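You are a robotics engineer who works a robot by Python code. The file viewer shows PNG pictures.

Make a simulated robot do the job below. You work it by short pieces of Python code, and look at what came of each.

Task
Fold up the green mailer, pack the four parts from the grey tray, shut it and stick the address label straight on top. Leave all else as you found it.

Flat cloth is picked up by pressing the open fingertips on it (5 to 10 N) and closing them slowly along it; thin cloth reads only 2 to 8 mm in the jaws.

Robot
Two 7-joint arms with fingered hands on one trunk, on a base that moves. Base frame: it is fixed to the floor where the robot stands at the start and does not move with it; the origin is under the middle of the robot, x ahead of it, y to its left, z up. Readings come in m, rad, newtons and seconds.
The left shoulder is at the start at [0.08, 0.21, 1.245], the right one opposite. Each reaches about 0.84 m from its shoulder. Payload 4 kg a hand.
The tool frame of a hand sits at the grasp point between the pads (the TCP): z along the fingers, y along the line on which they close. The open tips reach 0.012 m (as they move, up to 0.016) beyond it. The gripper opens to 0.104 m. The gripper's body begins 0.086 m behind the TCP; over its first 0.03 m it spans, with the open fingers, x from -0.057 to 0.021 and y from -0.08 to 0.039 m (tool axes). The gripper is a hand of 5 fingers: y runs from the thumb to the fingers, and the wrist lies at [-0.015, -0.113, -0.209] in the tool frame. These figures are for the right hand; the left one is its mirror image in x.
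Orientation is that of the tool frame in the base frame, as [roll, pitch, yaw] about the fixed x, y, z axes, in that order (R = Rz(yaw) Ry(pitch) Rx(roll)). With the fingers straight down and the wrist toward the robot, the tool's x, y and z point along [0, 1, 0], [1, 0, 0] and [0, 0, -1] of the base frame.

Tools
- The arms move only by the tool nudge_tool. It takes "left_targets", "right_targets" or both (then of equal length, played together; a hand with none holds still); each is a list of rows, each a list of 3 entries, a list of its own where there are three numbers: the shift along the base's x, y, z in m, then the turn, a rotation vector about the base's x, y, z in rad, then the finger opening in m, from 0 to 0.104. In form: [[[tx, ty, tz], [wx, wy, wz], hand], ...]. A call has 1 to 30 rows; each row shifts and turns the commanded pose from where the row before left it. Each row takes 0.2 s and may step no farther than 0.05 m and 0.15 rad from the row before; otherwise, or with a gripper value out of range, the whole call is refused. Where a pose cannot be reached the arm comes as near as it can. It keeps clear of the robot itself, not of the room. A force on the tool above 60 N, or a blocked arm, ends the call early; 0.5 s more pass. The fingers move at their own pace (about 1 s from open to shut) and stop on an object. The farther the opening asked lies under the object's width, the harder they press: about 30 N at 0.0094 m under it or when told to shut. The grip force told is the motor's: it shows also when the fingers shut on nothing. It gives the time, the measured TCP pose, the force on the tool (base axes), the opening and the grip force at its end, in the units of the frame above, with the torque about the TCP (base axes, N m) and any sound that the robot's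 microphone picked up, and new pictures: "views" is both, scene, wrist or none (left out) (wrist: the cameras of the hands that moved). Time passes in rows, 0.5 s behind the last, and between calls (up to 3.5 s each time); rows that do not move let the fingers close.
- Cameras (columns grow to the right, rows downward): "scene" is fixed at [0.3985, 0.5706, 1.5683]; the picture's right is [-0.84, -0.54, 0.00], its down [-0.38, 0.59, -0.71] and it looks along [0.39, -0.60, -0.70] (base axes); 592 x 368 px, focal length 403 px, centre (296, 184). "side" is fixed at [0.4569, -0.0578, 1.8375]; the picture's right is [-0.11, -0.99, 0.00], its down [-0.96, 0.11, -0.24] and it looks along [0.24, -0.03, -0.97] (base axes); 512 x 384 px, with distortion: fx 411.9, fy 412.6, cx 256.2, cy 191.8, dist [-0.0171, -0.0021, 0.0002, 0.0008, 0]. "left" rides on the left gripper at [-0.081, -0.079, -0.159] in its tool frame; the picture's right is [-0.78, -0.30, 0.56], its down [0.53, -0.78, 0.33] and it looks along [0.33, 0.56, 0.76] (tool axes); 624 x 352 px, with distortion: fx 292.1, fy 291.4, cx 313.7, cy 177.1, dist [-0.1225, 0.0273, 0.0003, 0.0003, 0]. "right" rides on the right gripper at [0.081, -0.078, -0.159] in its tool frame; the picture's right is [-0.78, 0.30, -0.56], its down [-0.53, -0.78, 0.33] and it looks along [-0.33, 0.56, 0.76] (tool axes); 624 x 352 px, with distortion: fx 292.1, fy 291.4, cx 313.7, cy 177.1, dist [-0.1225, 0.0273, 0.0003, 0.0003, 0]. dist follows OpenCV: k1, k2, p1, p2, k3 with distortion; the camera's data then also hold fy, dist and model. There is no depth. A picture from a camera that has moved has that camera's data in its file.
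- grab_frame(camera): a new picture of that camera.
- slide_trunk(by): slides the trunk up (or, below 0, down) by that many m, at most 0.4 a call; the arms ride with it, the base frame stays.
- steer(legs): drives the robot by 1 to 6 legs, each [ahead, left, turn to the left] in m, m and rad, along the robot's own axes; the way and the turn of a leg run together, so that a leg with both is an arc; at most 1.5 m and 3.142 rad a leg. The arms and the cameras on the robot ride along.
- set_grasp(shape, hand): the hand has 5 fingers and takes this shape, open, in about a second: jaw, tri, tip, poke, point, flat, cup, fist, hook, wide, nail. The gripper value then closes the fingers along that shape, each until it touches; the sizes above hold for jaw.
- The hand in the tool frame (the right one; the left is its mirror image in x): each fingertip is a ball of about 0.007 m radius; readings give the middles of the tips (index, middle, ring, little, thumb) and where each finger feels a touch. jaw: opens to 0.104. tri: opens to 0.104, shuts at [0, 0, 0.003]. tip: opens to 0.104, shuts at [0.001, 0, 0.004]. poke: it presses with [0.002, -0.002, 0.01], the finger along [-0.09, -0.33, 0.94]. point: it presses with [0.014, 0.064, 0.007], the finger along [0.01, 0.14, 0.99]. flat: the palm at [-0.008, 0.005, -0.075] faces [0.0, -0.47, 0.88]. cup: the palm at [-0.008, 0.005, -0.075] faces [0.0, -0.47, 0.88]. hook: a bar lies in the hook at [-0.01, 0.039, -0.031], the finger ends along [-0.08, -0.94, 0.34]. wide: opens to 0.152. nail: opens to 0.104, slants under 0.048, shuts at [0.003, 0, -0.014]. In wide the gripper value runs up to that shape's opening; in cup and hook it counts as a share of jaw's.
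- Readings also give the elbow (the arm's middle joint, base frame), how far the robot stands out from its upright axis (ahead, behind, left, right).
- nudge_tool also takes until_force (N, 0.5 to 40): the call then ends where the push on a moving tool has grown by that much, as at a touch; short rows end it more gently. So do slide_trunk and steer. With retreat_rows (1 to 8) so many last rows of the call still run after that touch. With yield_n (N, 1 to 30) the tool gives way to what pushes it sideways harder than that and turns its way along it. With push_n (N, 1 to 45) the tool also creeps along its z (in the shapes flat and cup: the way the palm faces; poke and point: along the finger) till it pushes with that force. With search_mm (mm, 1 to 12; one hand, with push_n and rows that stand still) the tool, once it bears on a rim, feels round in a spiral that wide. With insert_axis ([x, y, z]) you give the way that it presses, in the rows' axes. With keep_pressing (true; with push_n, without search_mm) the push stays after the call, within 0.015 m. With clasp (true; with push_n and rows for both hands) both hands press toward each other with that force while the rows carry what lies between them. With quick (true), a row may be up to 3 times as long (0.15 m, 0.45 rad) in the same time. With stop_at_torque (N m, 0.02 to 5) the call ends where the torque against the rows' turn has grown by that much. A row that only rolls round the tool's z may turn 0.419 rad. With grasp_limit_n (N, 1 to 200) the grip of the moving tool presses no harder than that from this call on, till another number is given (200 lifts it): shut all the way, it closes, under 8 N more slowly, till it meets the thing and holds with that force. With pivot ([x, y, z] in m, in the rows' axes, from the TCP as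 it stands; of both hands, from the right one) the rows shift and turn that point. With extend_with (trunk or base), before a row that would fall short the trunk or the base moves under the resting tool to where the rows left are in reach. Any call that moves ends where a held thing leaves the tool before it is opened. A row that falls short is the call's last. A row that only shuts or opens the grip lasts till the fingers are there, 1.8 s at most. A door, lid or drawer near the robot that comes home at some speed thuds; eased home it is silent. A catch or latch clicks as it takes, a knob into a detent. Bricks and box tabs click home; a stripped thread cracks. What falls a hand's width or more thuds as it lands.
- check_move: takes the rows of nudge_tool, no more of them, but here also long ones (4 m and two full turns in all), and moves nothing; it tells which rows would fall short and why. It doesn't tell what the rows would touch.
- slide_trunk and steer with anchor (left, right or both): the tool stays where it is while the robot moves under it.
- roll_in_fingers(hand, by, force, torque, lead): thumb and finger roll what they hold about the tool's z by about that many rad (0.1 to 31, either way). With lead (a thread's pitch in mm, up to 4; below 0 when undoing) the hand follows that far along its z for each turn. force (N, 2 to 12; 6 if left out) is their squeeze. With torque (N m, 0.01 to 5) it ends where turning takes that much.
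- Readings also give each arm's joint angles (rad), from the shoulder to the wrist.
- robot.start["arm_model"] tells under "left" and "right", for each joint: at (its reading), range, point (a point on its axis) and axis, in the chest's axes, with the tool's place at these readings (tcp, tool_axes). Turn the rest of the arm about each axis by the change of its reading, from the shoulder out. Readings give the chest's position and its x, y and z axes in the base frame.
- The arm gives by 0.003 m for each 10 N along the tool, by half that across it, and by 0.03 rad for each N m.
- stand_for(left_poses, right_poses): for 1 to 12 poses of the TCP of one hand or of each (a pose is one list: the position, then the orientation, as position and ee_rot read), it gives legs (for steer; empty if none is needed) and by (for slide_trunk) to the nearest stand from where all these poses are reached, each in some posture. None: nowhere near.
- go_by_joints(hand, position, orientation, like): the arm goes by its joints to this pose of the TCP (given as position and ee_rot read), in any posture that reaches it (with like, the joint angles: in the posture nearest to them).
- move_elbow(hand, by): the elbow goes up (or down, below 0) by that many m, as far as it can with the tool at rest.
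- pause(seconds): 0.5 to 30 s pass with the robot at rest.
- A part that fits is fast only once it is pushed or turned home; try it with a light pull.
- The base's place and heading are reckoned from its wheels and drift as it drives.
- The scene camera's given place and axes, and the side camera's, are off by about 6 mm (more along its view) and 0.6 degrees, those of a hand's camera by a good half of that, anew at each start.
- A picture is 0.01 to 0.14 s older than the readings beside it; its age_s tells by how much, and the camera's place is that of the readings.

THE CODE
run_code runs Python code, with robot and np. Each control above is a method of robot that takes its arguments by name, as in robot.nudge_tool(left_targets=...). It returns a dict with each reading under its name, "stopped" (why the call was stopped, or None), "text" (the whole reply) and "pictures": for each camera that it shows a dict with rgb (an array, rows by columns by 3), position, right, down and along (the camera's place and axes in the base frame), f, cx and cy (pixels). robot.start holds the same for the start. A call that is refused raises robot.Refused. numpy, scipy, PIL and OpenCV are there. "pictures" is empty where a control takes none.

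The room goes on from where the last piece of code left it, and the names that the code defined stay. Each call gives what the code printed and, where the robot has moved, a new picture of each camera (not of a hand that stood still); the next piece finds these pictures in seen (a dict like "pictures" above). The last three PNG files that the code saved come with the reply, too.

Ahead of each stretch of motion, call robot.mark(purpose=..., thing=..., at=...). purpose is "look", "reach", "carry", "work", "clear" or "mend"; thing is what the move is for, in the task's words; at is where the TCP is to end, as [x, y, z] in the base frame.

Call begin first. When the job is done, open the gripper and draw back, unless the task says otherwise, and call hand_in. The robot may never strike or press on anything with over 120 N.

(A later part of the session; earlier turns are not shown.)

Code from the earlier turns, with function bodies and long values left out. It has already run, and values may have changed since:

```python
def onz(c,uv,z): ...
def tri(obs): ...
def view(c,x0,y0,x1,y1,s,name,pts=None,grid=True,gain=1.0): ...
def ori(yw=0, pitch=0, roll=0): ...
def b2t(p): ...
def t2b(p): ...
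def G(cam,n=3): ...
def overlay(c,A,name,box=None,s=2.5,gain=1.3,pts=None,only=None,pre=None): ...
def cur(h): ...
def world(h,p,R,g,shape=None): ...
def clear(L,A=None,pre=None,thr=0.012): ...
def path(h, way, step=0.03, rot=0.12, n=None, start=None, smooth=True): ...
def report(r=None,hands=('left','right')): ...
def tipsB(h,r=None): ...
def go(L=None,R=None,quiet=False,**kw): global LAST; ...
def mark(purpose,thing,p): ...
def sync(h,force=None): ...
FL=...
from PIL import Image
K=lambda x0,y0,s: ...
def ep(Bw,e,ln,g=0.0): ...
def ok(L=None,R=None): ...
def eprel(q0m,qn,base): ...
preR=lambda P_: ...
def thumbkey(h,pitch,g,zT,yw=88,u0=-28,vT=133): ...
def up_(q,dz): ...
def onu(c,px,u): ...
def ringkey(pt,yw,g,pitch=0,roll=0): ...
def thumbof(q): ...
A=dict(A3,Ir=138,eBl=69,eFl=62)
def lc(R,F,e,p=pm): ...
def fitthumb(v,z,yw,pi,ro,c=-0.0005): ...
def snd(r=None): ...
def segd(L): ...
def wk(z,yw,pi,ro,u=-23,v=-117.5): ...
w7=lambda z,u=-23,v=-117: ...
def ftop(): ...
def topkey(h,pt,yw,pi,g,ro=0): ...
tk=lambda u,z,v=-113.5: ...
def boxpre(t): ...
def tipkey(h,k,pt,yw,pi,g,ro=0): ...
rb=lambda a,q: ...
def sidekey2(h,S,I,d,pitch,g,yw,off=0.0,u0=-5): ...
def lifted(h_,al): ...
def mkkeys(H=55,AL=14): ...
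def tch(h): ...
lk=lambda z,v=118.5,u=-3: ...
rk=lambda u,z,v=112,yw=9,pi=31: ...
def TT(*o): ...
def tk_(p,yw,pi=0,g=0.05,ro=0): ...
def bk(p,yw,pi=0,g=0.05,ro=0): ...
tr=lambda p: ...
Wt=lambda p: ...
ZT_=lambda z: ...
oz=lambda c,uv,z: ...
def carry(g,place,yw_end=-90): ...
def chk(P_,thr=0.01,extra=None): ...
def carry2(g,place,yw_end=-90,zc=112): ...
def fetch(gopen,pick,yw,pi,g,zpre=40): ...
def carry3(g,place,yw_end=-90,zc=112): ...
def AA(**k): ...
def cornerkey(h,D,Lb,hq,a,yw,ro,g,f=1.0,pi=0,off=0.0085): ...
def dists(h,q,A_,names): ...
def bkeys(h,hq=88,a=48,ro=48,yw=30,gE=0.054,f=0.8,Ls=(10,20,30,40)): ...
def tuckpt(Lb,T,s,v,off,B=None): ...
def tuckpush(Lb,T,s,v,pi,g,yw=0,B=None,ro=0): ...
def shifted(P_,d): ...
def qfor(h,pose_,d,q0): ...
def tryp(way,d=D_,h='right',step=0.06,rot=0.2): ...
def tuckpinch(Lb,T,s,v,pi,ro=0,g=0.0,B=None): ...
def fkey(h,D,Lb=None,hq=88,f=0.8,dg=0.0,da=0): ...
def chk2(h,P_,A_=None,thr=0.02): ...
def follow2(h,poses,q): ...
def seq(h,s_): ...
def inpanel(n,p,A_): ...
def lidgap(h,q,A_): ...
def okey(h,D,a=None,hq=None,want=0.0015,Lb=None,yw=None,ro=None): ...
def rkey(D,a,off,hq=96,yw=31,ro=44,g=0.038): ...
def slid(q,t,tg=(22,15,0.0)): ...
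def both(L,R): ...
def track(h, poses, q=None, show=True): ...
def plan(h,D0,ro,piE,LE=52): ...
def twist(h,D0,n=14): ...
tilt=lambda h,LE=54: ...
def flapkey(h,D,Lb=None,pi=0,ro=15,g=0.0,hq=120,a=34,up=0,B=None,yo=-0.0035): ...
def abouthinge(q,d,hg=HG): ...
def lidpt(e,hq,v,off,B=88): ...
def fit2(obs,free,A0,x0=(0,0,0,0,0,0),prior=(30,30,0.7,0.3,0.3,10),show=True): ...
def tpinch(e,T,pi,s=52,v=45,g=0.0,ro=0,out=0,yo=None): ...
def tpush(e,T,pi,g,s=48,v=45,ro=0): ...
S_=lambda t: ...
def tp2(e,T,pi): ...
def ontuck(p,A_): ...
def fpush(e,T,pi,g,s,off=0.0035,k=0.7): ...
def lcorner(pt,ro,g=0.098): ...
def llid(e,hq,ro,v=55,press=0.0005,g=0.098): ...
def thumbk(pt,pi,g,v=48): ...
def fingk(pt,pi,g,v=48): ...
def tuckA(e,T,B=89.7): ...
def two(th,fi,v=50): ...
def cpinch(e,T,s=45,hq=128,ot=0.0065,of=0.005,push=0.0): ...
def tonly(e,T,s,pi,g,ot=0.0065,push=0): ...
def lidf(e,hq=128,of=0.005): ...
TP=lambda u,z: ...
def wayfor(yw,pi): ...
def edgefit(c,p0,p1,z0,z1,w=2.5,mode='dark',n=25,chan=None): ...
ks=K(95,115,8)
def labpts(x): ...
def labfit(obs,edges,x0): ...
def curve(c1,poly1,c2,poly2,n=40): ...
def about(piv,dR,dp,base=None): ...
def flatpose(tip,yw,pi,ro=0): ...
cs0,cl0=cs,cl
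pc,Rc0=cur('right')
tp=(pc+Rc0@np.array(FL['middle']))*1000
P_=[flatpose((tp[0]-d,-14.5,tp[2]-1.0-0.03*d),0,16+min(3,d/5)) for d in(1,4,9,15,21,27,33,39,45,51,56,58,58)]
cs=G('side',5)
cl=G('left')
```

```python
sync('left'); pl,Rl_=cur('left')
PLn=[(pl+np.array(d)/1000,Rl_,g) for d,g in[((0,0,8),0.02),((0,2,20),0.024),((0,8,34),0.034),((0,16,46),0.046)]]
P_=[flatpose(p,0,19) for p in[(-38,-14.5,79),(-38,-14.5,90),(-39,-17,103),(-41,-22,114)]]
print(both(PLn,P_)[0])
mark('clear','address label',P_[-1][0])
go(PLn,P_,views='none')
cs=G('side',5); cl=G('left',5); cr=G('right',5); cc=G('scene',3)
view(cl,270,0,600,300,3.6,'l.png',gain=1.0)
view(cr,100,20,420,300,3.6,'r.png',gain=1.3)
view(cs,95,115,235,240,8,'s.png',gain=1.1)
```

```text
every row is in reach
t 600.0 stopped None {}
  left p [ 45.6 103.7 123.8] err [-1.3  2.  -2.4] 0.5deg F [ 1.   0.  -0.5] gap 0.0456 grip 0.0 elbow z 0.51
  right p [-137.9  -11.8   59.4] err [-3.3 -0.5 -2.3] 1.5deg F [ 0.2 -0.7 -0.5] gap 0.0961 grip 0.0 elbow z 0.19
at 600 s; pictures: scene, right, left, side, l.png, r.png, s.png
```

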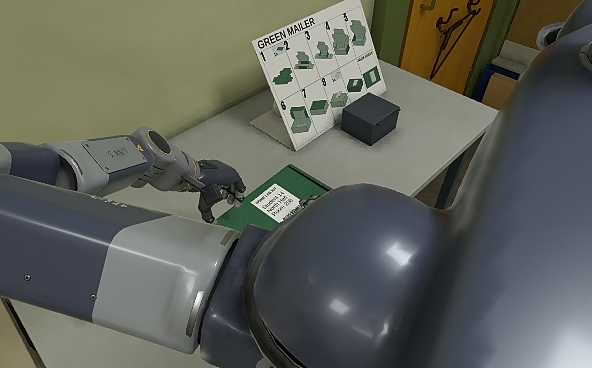

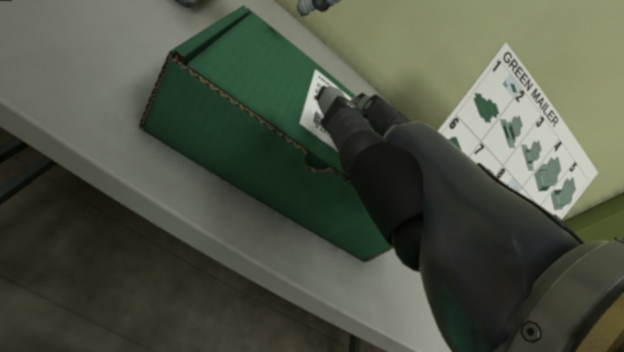

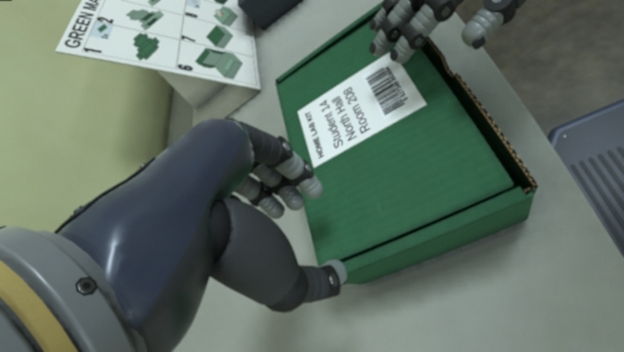

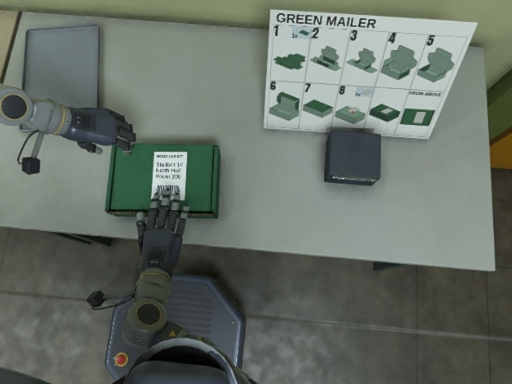

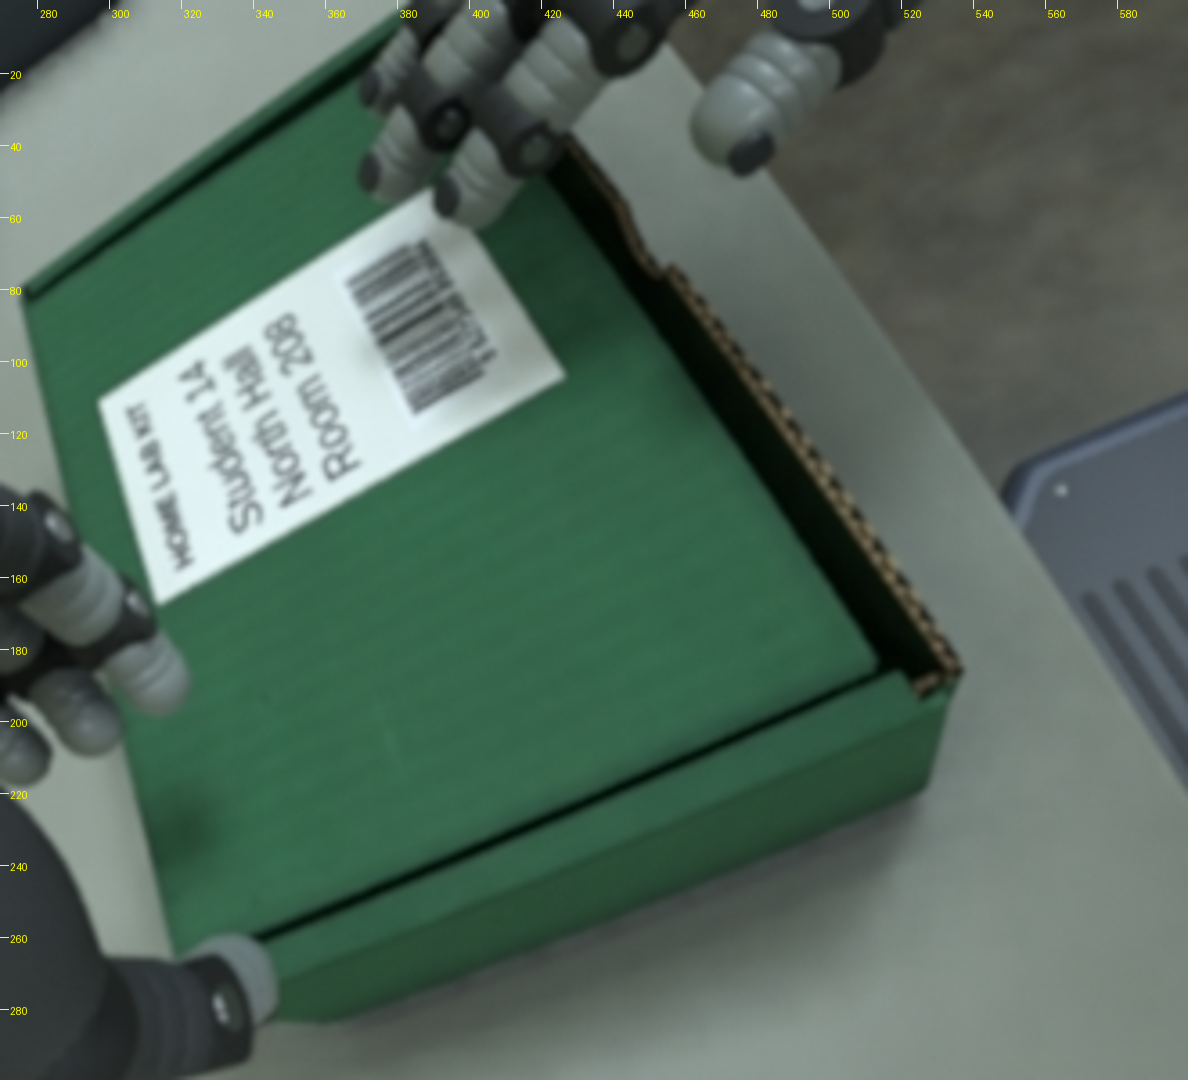

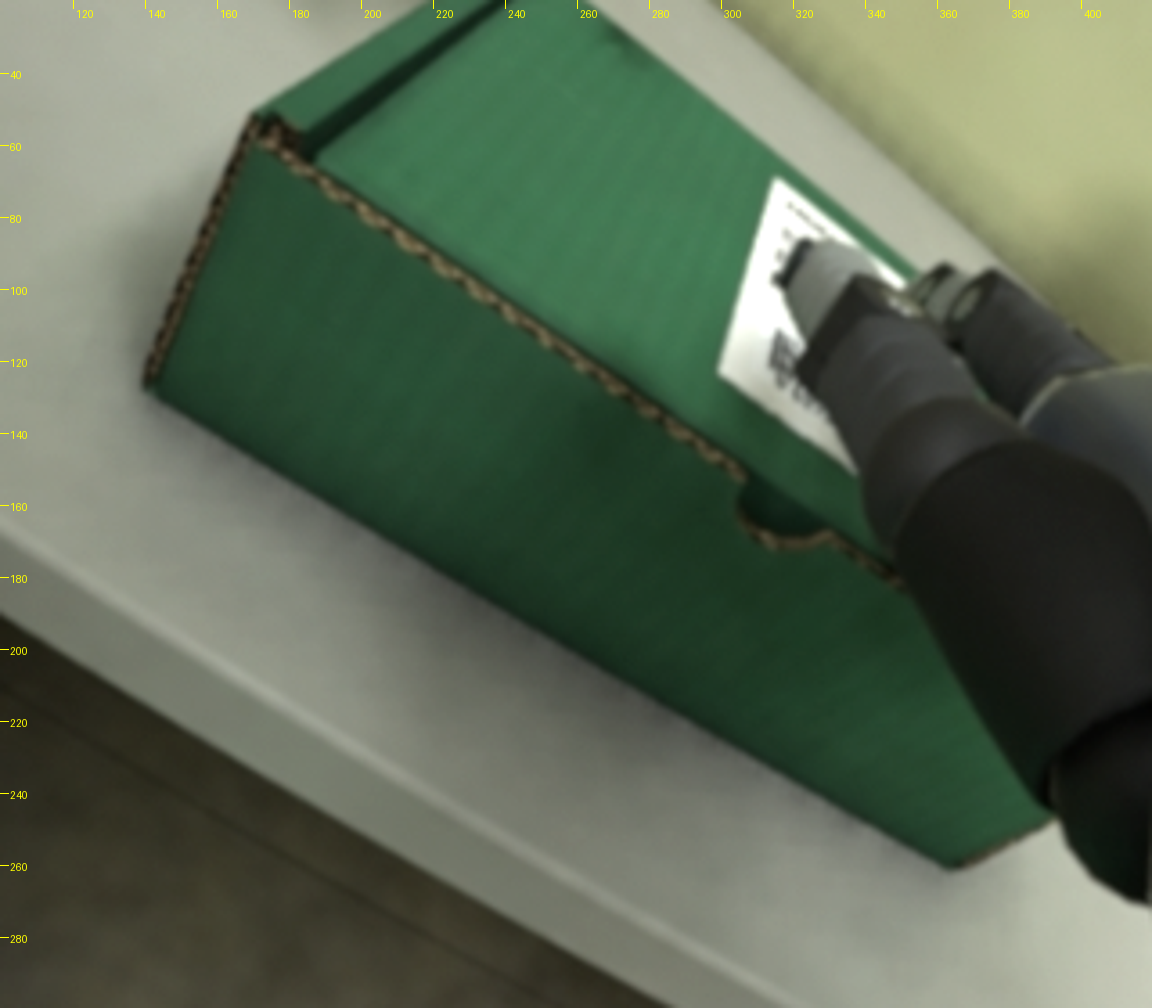

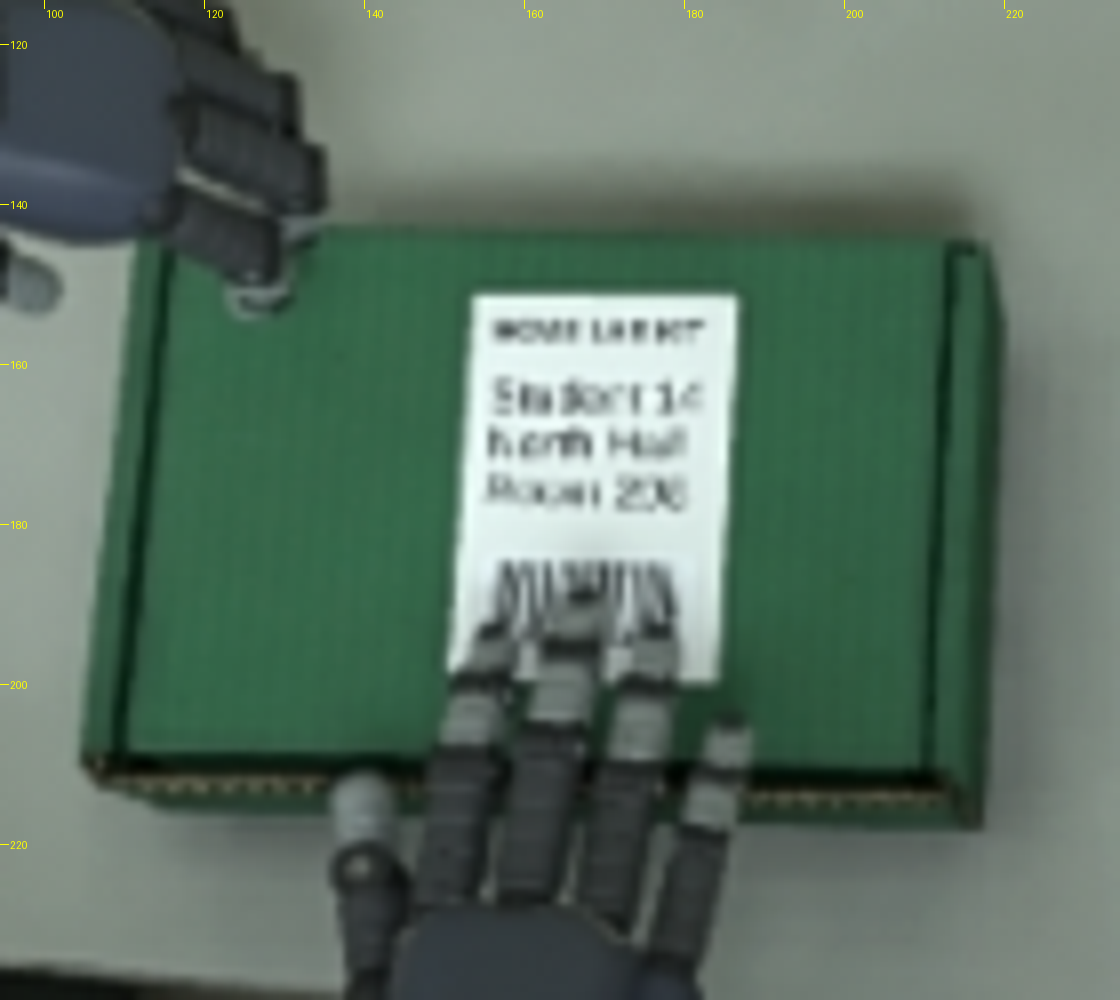

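```python
print('front wall foot',np.round(t2b(onz(cr,K(100,20,3.6)(145,388),b2t(np.array([0,0,-0.0015]))[2]))*1000,1),'top',np.round(t2b(tri([(cs,ks(92,776)),(cr,K(100,20,3.6)(260,136))])[0])*1000,1))
sync('right',[0,0,0]); sync('left',[0,0,0])
P_=path('right',[flatpose((-42,-60,150),-3,19),flatpose((-50,-215,205),-12,19)],step=0.035)
PLn=path('left',[bk((40,150,165),-82,0,0.075),bk((20,235,215),-76,0,0.104)],n=len(P_))
print(len(P_),both(PLn,P_)[0])
for q in P_: print({k:v for k,v in clear(world('right',*q,shape='flat'),A,thr=0.03).items() if k!='base'},end=' ')
ok(PLn,P_)
mark('clear','green mailer',P_[-1][0])
go(PLn,P_,views='none')
cs=G('side',5); cl=G('left',5); cr=G('right',5); cc=G('scene',3)
overlay(cs,None,'s.png',s=2.2,gain=1.1)
view(cs,95,115,235,240,8,'s2.png',gain=1.1)
view(cl,0,0,624,352,2,'l.png',gain=1.0)
print('label far',edgefit(cs,ks(475,295),ks(735,297),74.5,74.5,w=1.6,mode='edge'),'near',edgefit(cs,ks(448,679),ks(718,682),72,72,w=1.6,mode='edge'))
print('label left',edgefit(cs,ks(472,297),ks(448,679),74.5,72,w=1.6,mode='edge'),'right',edgefit(cs,ks(738,297),ks(719,682),74.5,72,w=1.6,mode='edge'))
print('box back',edgefit(cs,ks(185,226),ks(940,240),75,75,mode='edge',chan=(1,-1,0)),'gaps',edgefit(cs,ks(170,230),ks(116,750),75,72),edgefit(cs,ks(951,245),ks(927,765),75,72))
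```

```text
front wall foot [-79.  124.5  -1.5] top [-83.8 121.5  74.1]
6 right hand would fall short: row 6 (row 6: the arm would meet the robot's body; short by 0.032 m and 0.035 rad; the last pose is in reach with the trunk moved by 0.05 m; with extend_with the robot looks for a place from which the rows are in reach)
{} {} {} {} {} {} Traceback (most recent call last):
  File "code388", line 7, in <module>
    ok(PLn,P_)
    ~~^^^^^^^^
  File "code162", line 5, in ok
    if not t.startswith('every'): raise RuntimeError(t)
                                  ^^^^^^^^^^^^^^^^^^^^^
RuntimeError: right hand would fall short: row 6 (row 6: the arm would meet the robot's body; short by 0.025 m and 0.035 rad; the last pose is in reach with the trunk moved by 0.05 m;
at 600 s; pictures: scene, side
```

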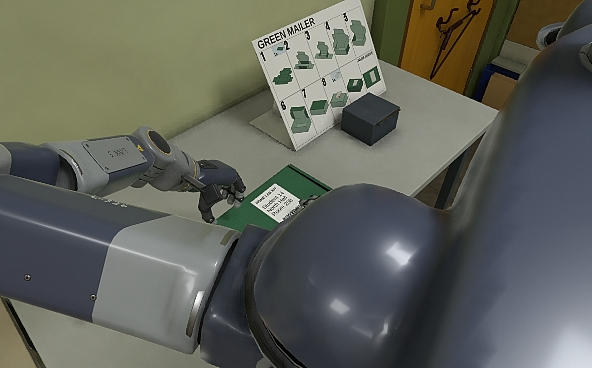

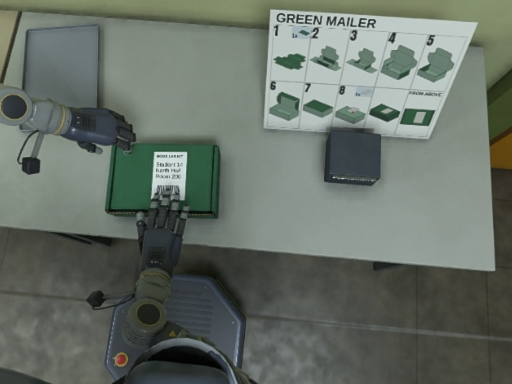

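```python
P_=path('right',[flatpose((-38,-60,150),-3,25),flatpose((-25,-225,215),-14,40)],step=0.035)
PLn=path('left',[bk((40,150,165),-82,0,0.075),bk((20,235,215),-76,0,0.104)],n=len(P_))
print(len(P_),both(PLn,P_)[0])
for q in P_: print({k:v for k,v in clear(world('right',*q,shape='flat'),A,thr=0.03).items() if k!='base'},end=' ')
ok(PLn,P_)
mark('clear','green mailer',P_[-1][0])
go(PLn,P_,views='none')
cs=G('side',5); cl=G('left',5); cr=G('right',5); cc=G('scene',3)
overlay(cs,None,'s.png',s=2.2,gain=1.1)
view(cs,95,115,235,240,8,'s2.png',gain=1.1)
view(cl,0,0,624,352,2,'l.png',gain=1.0)
print('label far',edgefit(cs,ks(475,295),ks(735,297),74.5,74.5,w=1.6,mode='edge'),'near',edgefit(cs,ks(448,679),ks(718,682),72,72,w=1.6,mode='edge'))
print('label left',edgefit(cs,ks(472,297),ks(448,679),74.5,72,w=1.6,mode='edge'),'right',edgefit(cs,ks(738,297),ks(719,682),74.5,72,w=1.6,mode='edge'))
print('box back',edgefit(cs,ks(185,226),ks(940,240),75,75,mode='edge',chan=(1,-1,0)),'gaps',edgefit(cs,ks(170,230),ks(116,750),75,72),edgefit(cs,ks(951,245),ks(927,765),75,72))
```

```text
6 every row is in reach
{} {} {} {} {} {} t 602.3 stopped None {}
  left p [ 21.8 235.3 214.6] err [ 1.8  0.3 -0.4] 0.4deg F [ 0.2  0.  -0.4] gap 0.1022 grip 0.1 elbow z 0.50
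  right p [ -90.4 -197.5  134. ] err [-1.5  0.5  1.3] 0.4deg F [ 0.7 -0.4  0.5] gap 0.0961 grip 0.1 elbow z 0.28
label far (array([ 62. , -13.6,  74.5]), np.float64(1.19), 0.02) near (array([-52.8, -15.3,  72. ]), np.float64(0.77), 0.09)
label left (array([ 3.2, 23.8, 73.3]), np.float64(0.85), 0.22) right (array([  4.5, -53.1,  73.3]), np.float64(0.39), 0.29)
box back (array([80.9,  0.3, 75. ]), np.float64(0.26), 0.28) gaps (array([  0.6, 115.7,  73.5]), np.float64(0.21), 0.2) (array([   1.4, -114.2,   73.5]), np.float64(0.07), 0.17)
at 602 s; pictures: scene, right, left, side, s.png, s2.png, l.png
```

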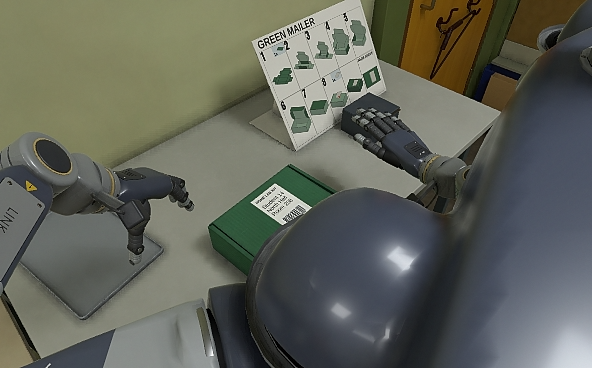

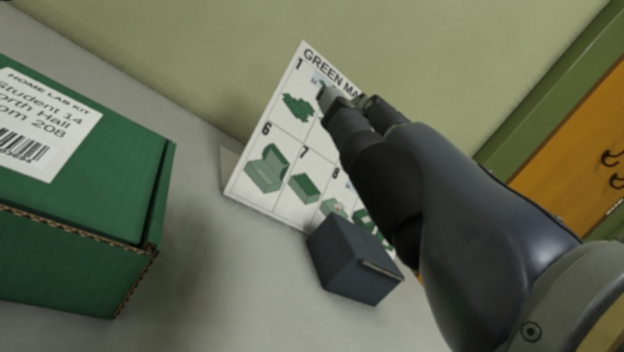

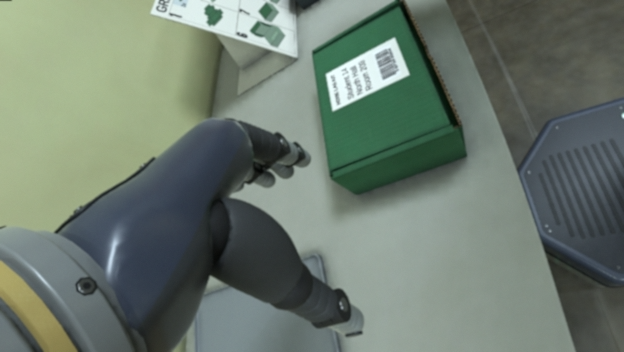

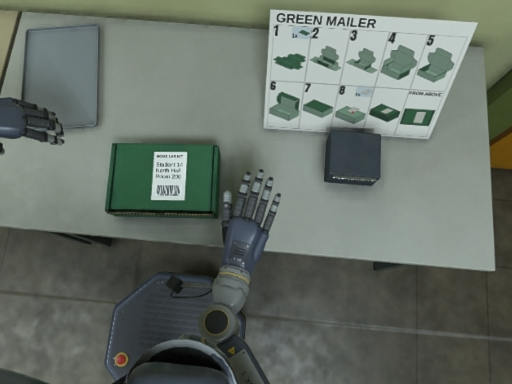

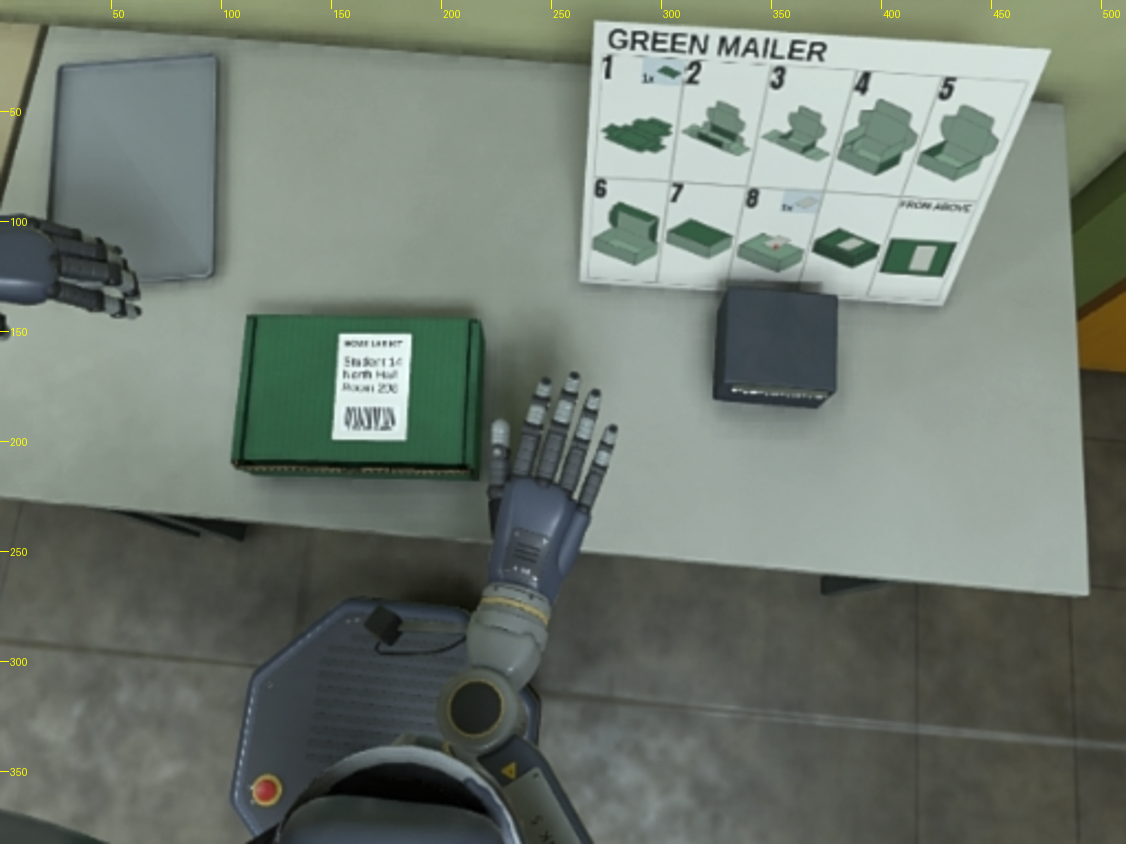

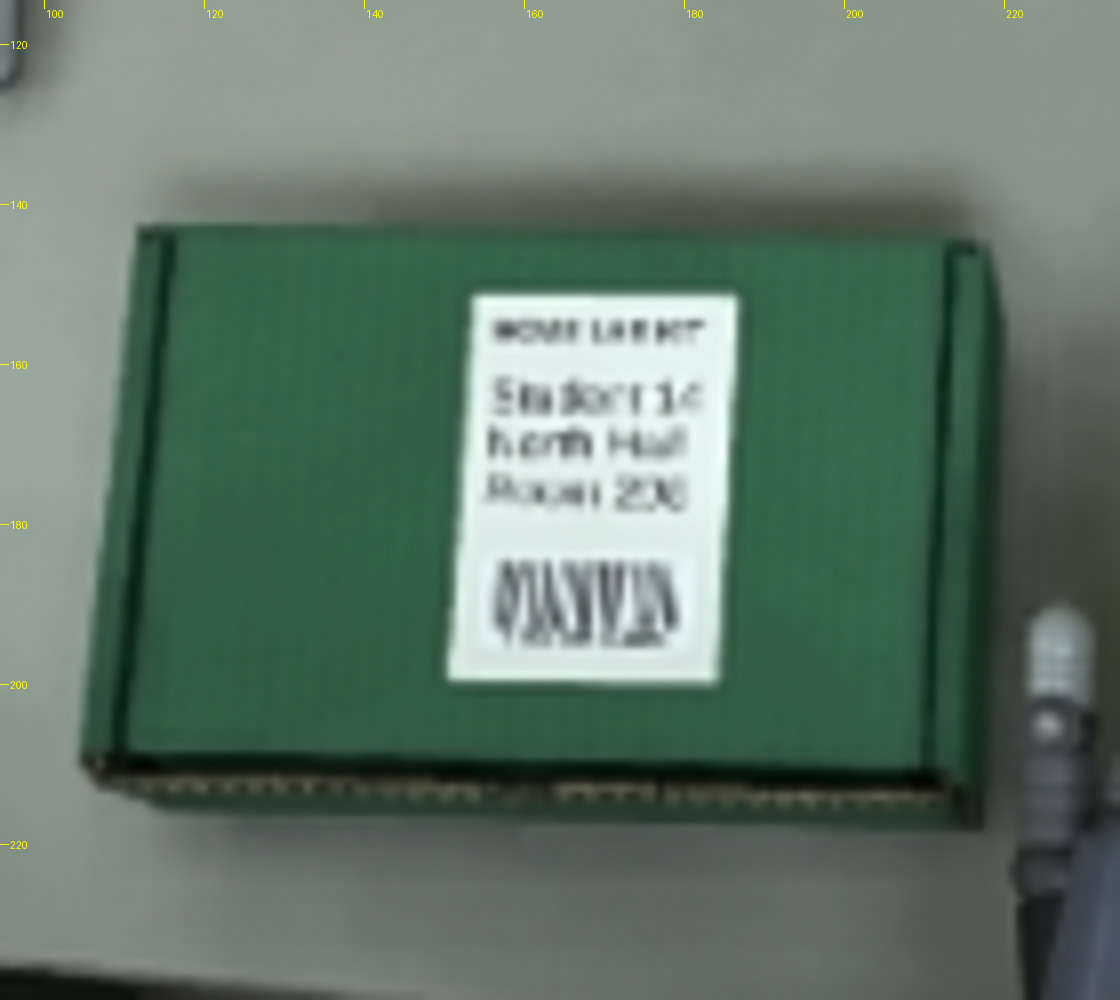

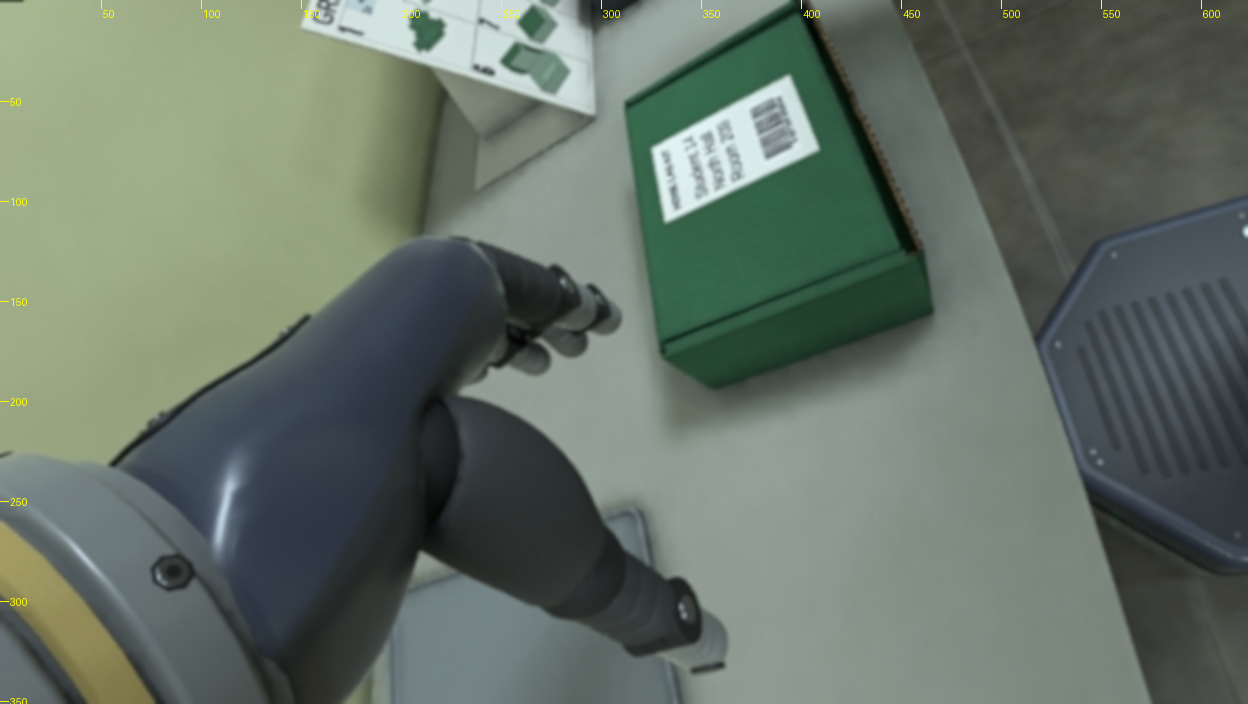

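```python
b4=cs['rgb'].astype(float)
LAST=robot.pause(seconds=3); report()
cs=G('side',5); cr=G('right',5)
print('change over the box',np.abs(cs['rgb'].astype(float)-b4)[138:220,104:220].mean(2).max())
s0=robot.start['pictures']['side']['rgb']
Image.fromarray(np.concatenate([s0[:280],cs['rgb'][:280].astype(np.uint8)],0)).resize((1024,1120),Image.BICUBIC).save('s.png')
view(cr,0,30,260,340,3.6,'r.png',gain=1.5)
```

```text
t 605.3 stopped None {'left_mean force': [0.08, 0.06, 0.0], 'right_mean force': [0.04, 0.04, 0.05]}
  left p [ 22.5 236.4 214.7] err [ 2.5  1.4 -0.3] 0.3deg F [ 1.4 -0.1  0. ] gap 0.1022 grip 0.0 elbow z 0.50
  right p [ -90.3 -196.3  133.4] err [-1.3  1.8  0.7] 0.4deg F [-0.4  0.  -0.1] gap 0.0961 grip 0.1 elbow z 0.28
change over the box 5.0
at 605 s; pictures: scene, side, s.png, r.png
```

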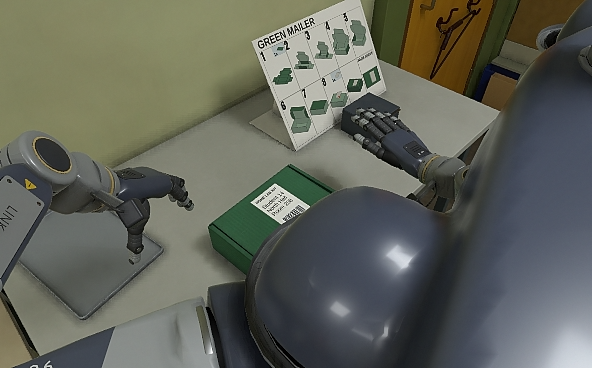

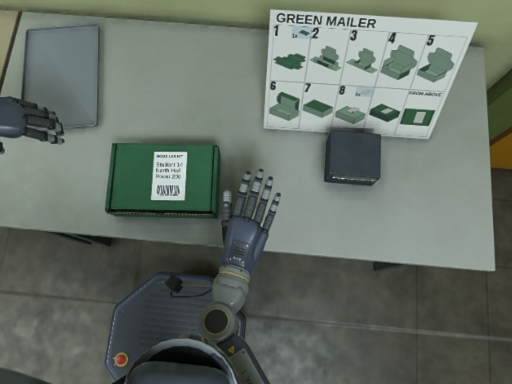

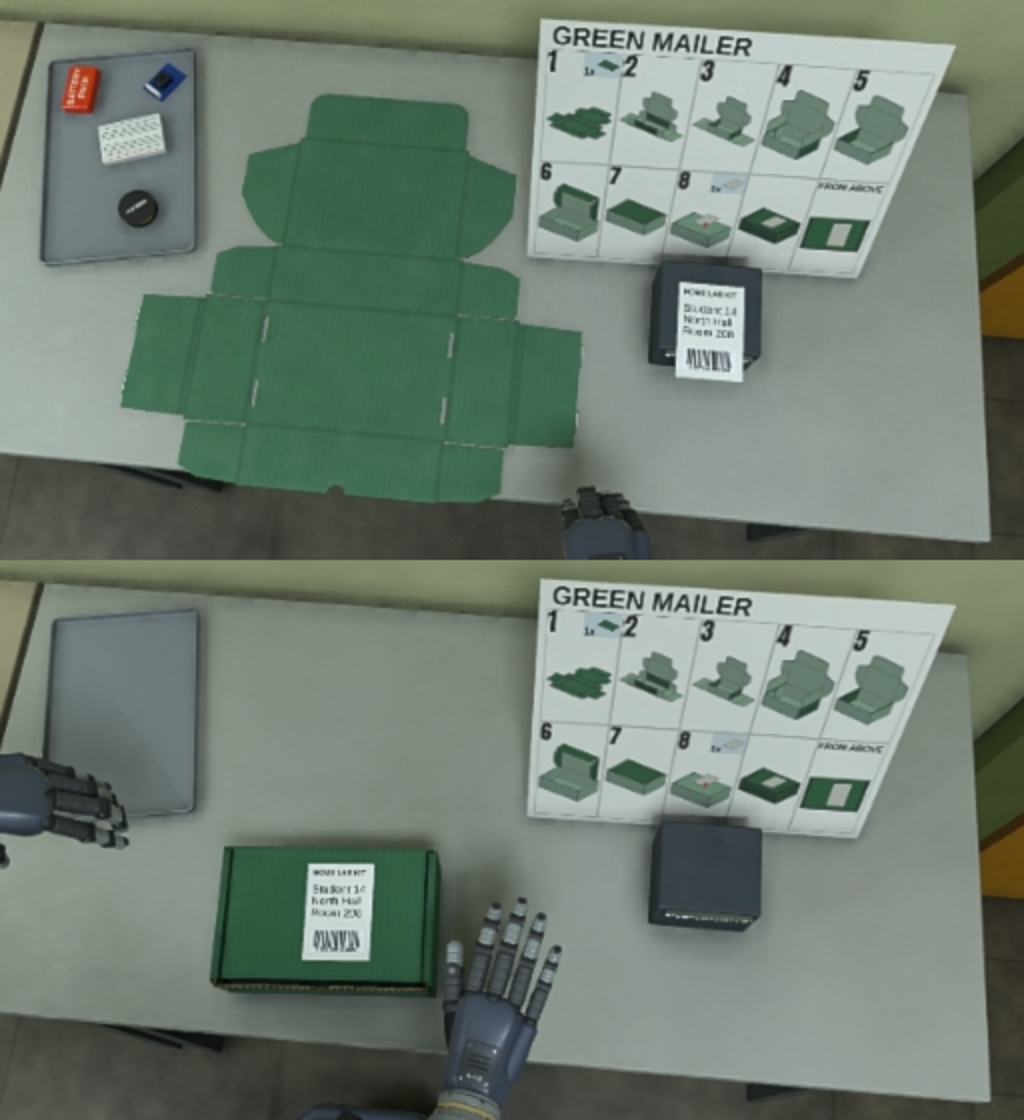

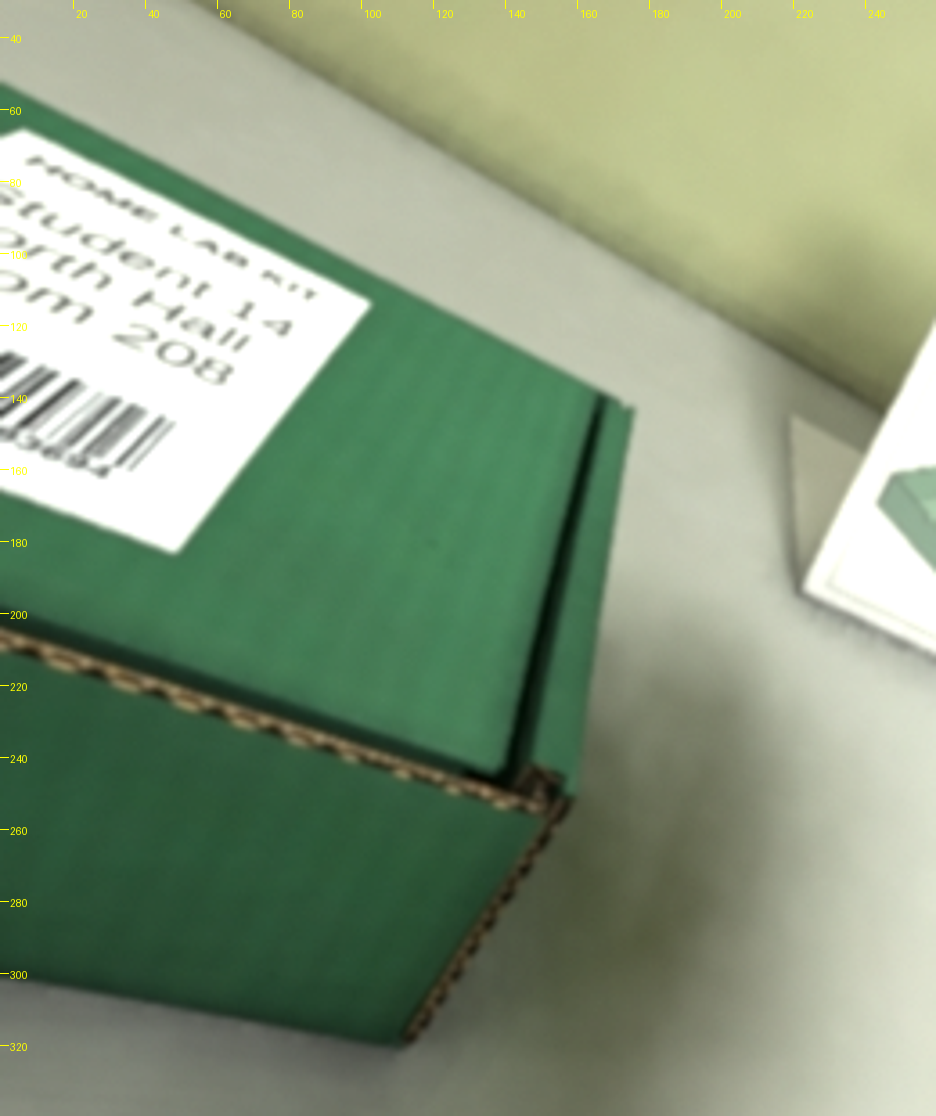

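Request:
hand_in()

```text
Handed in.
```

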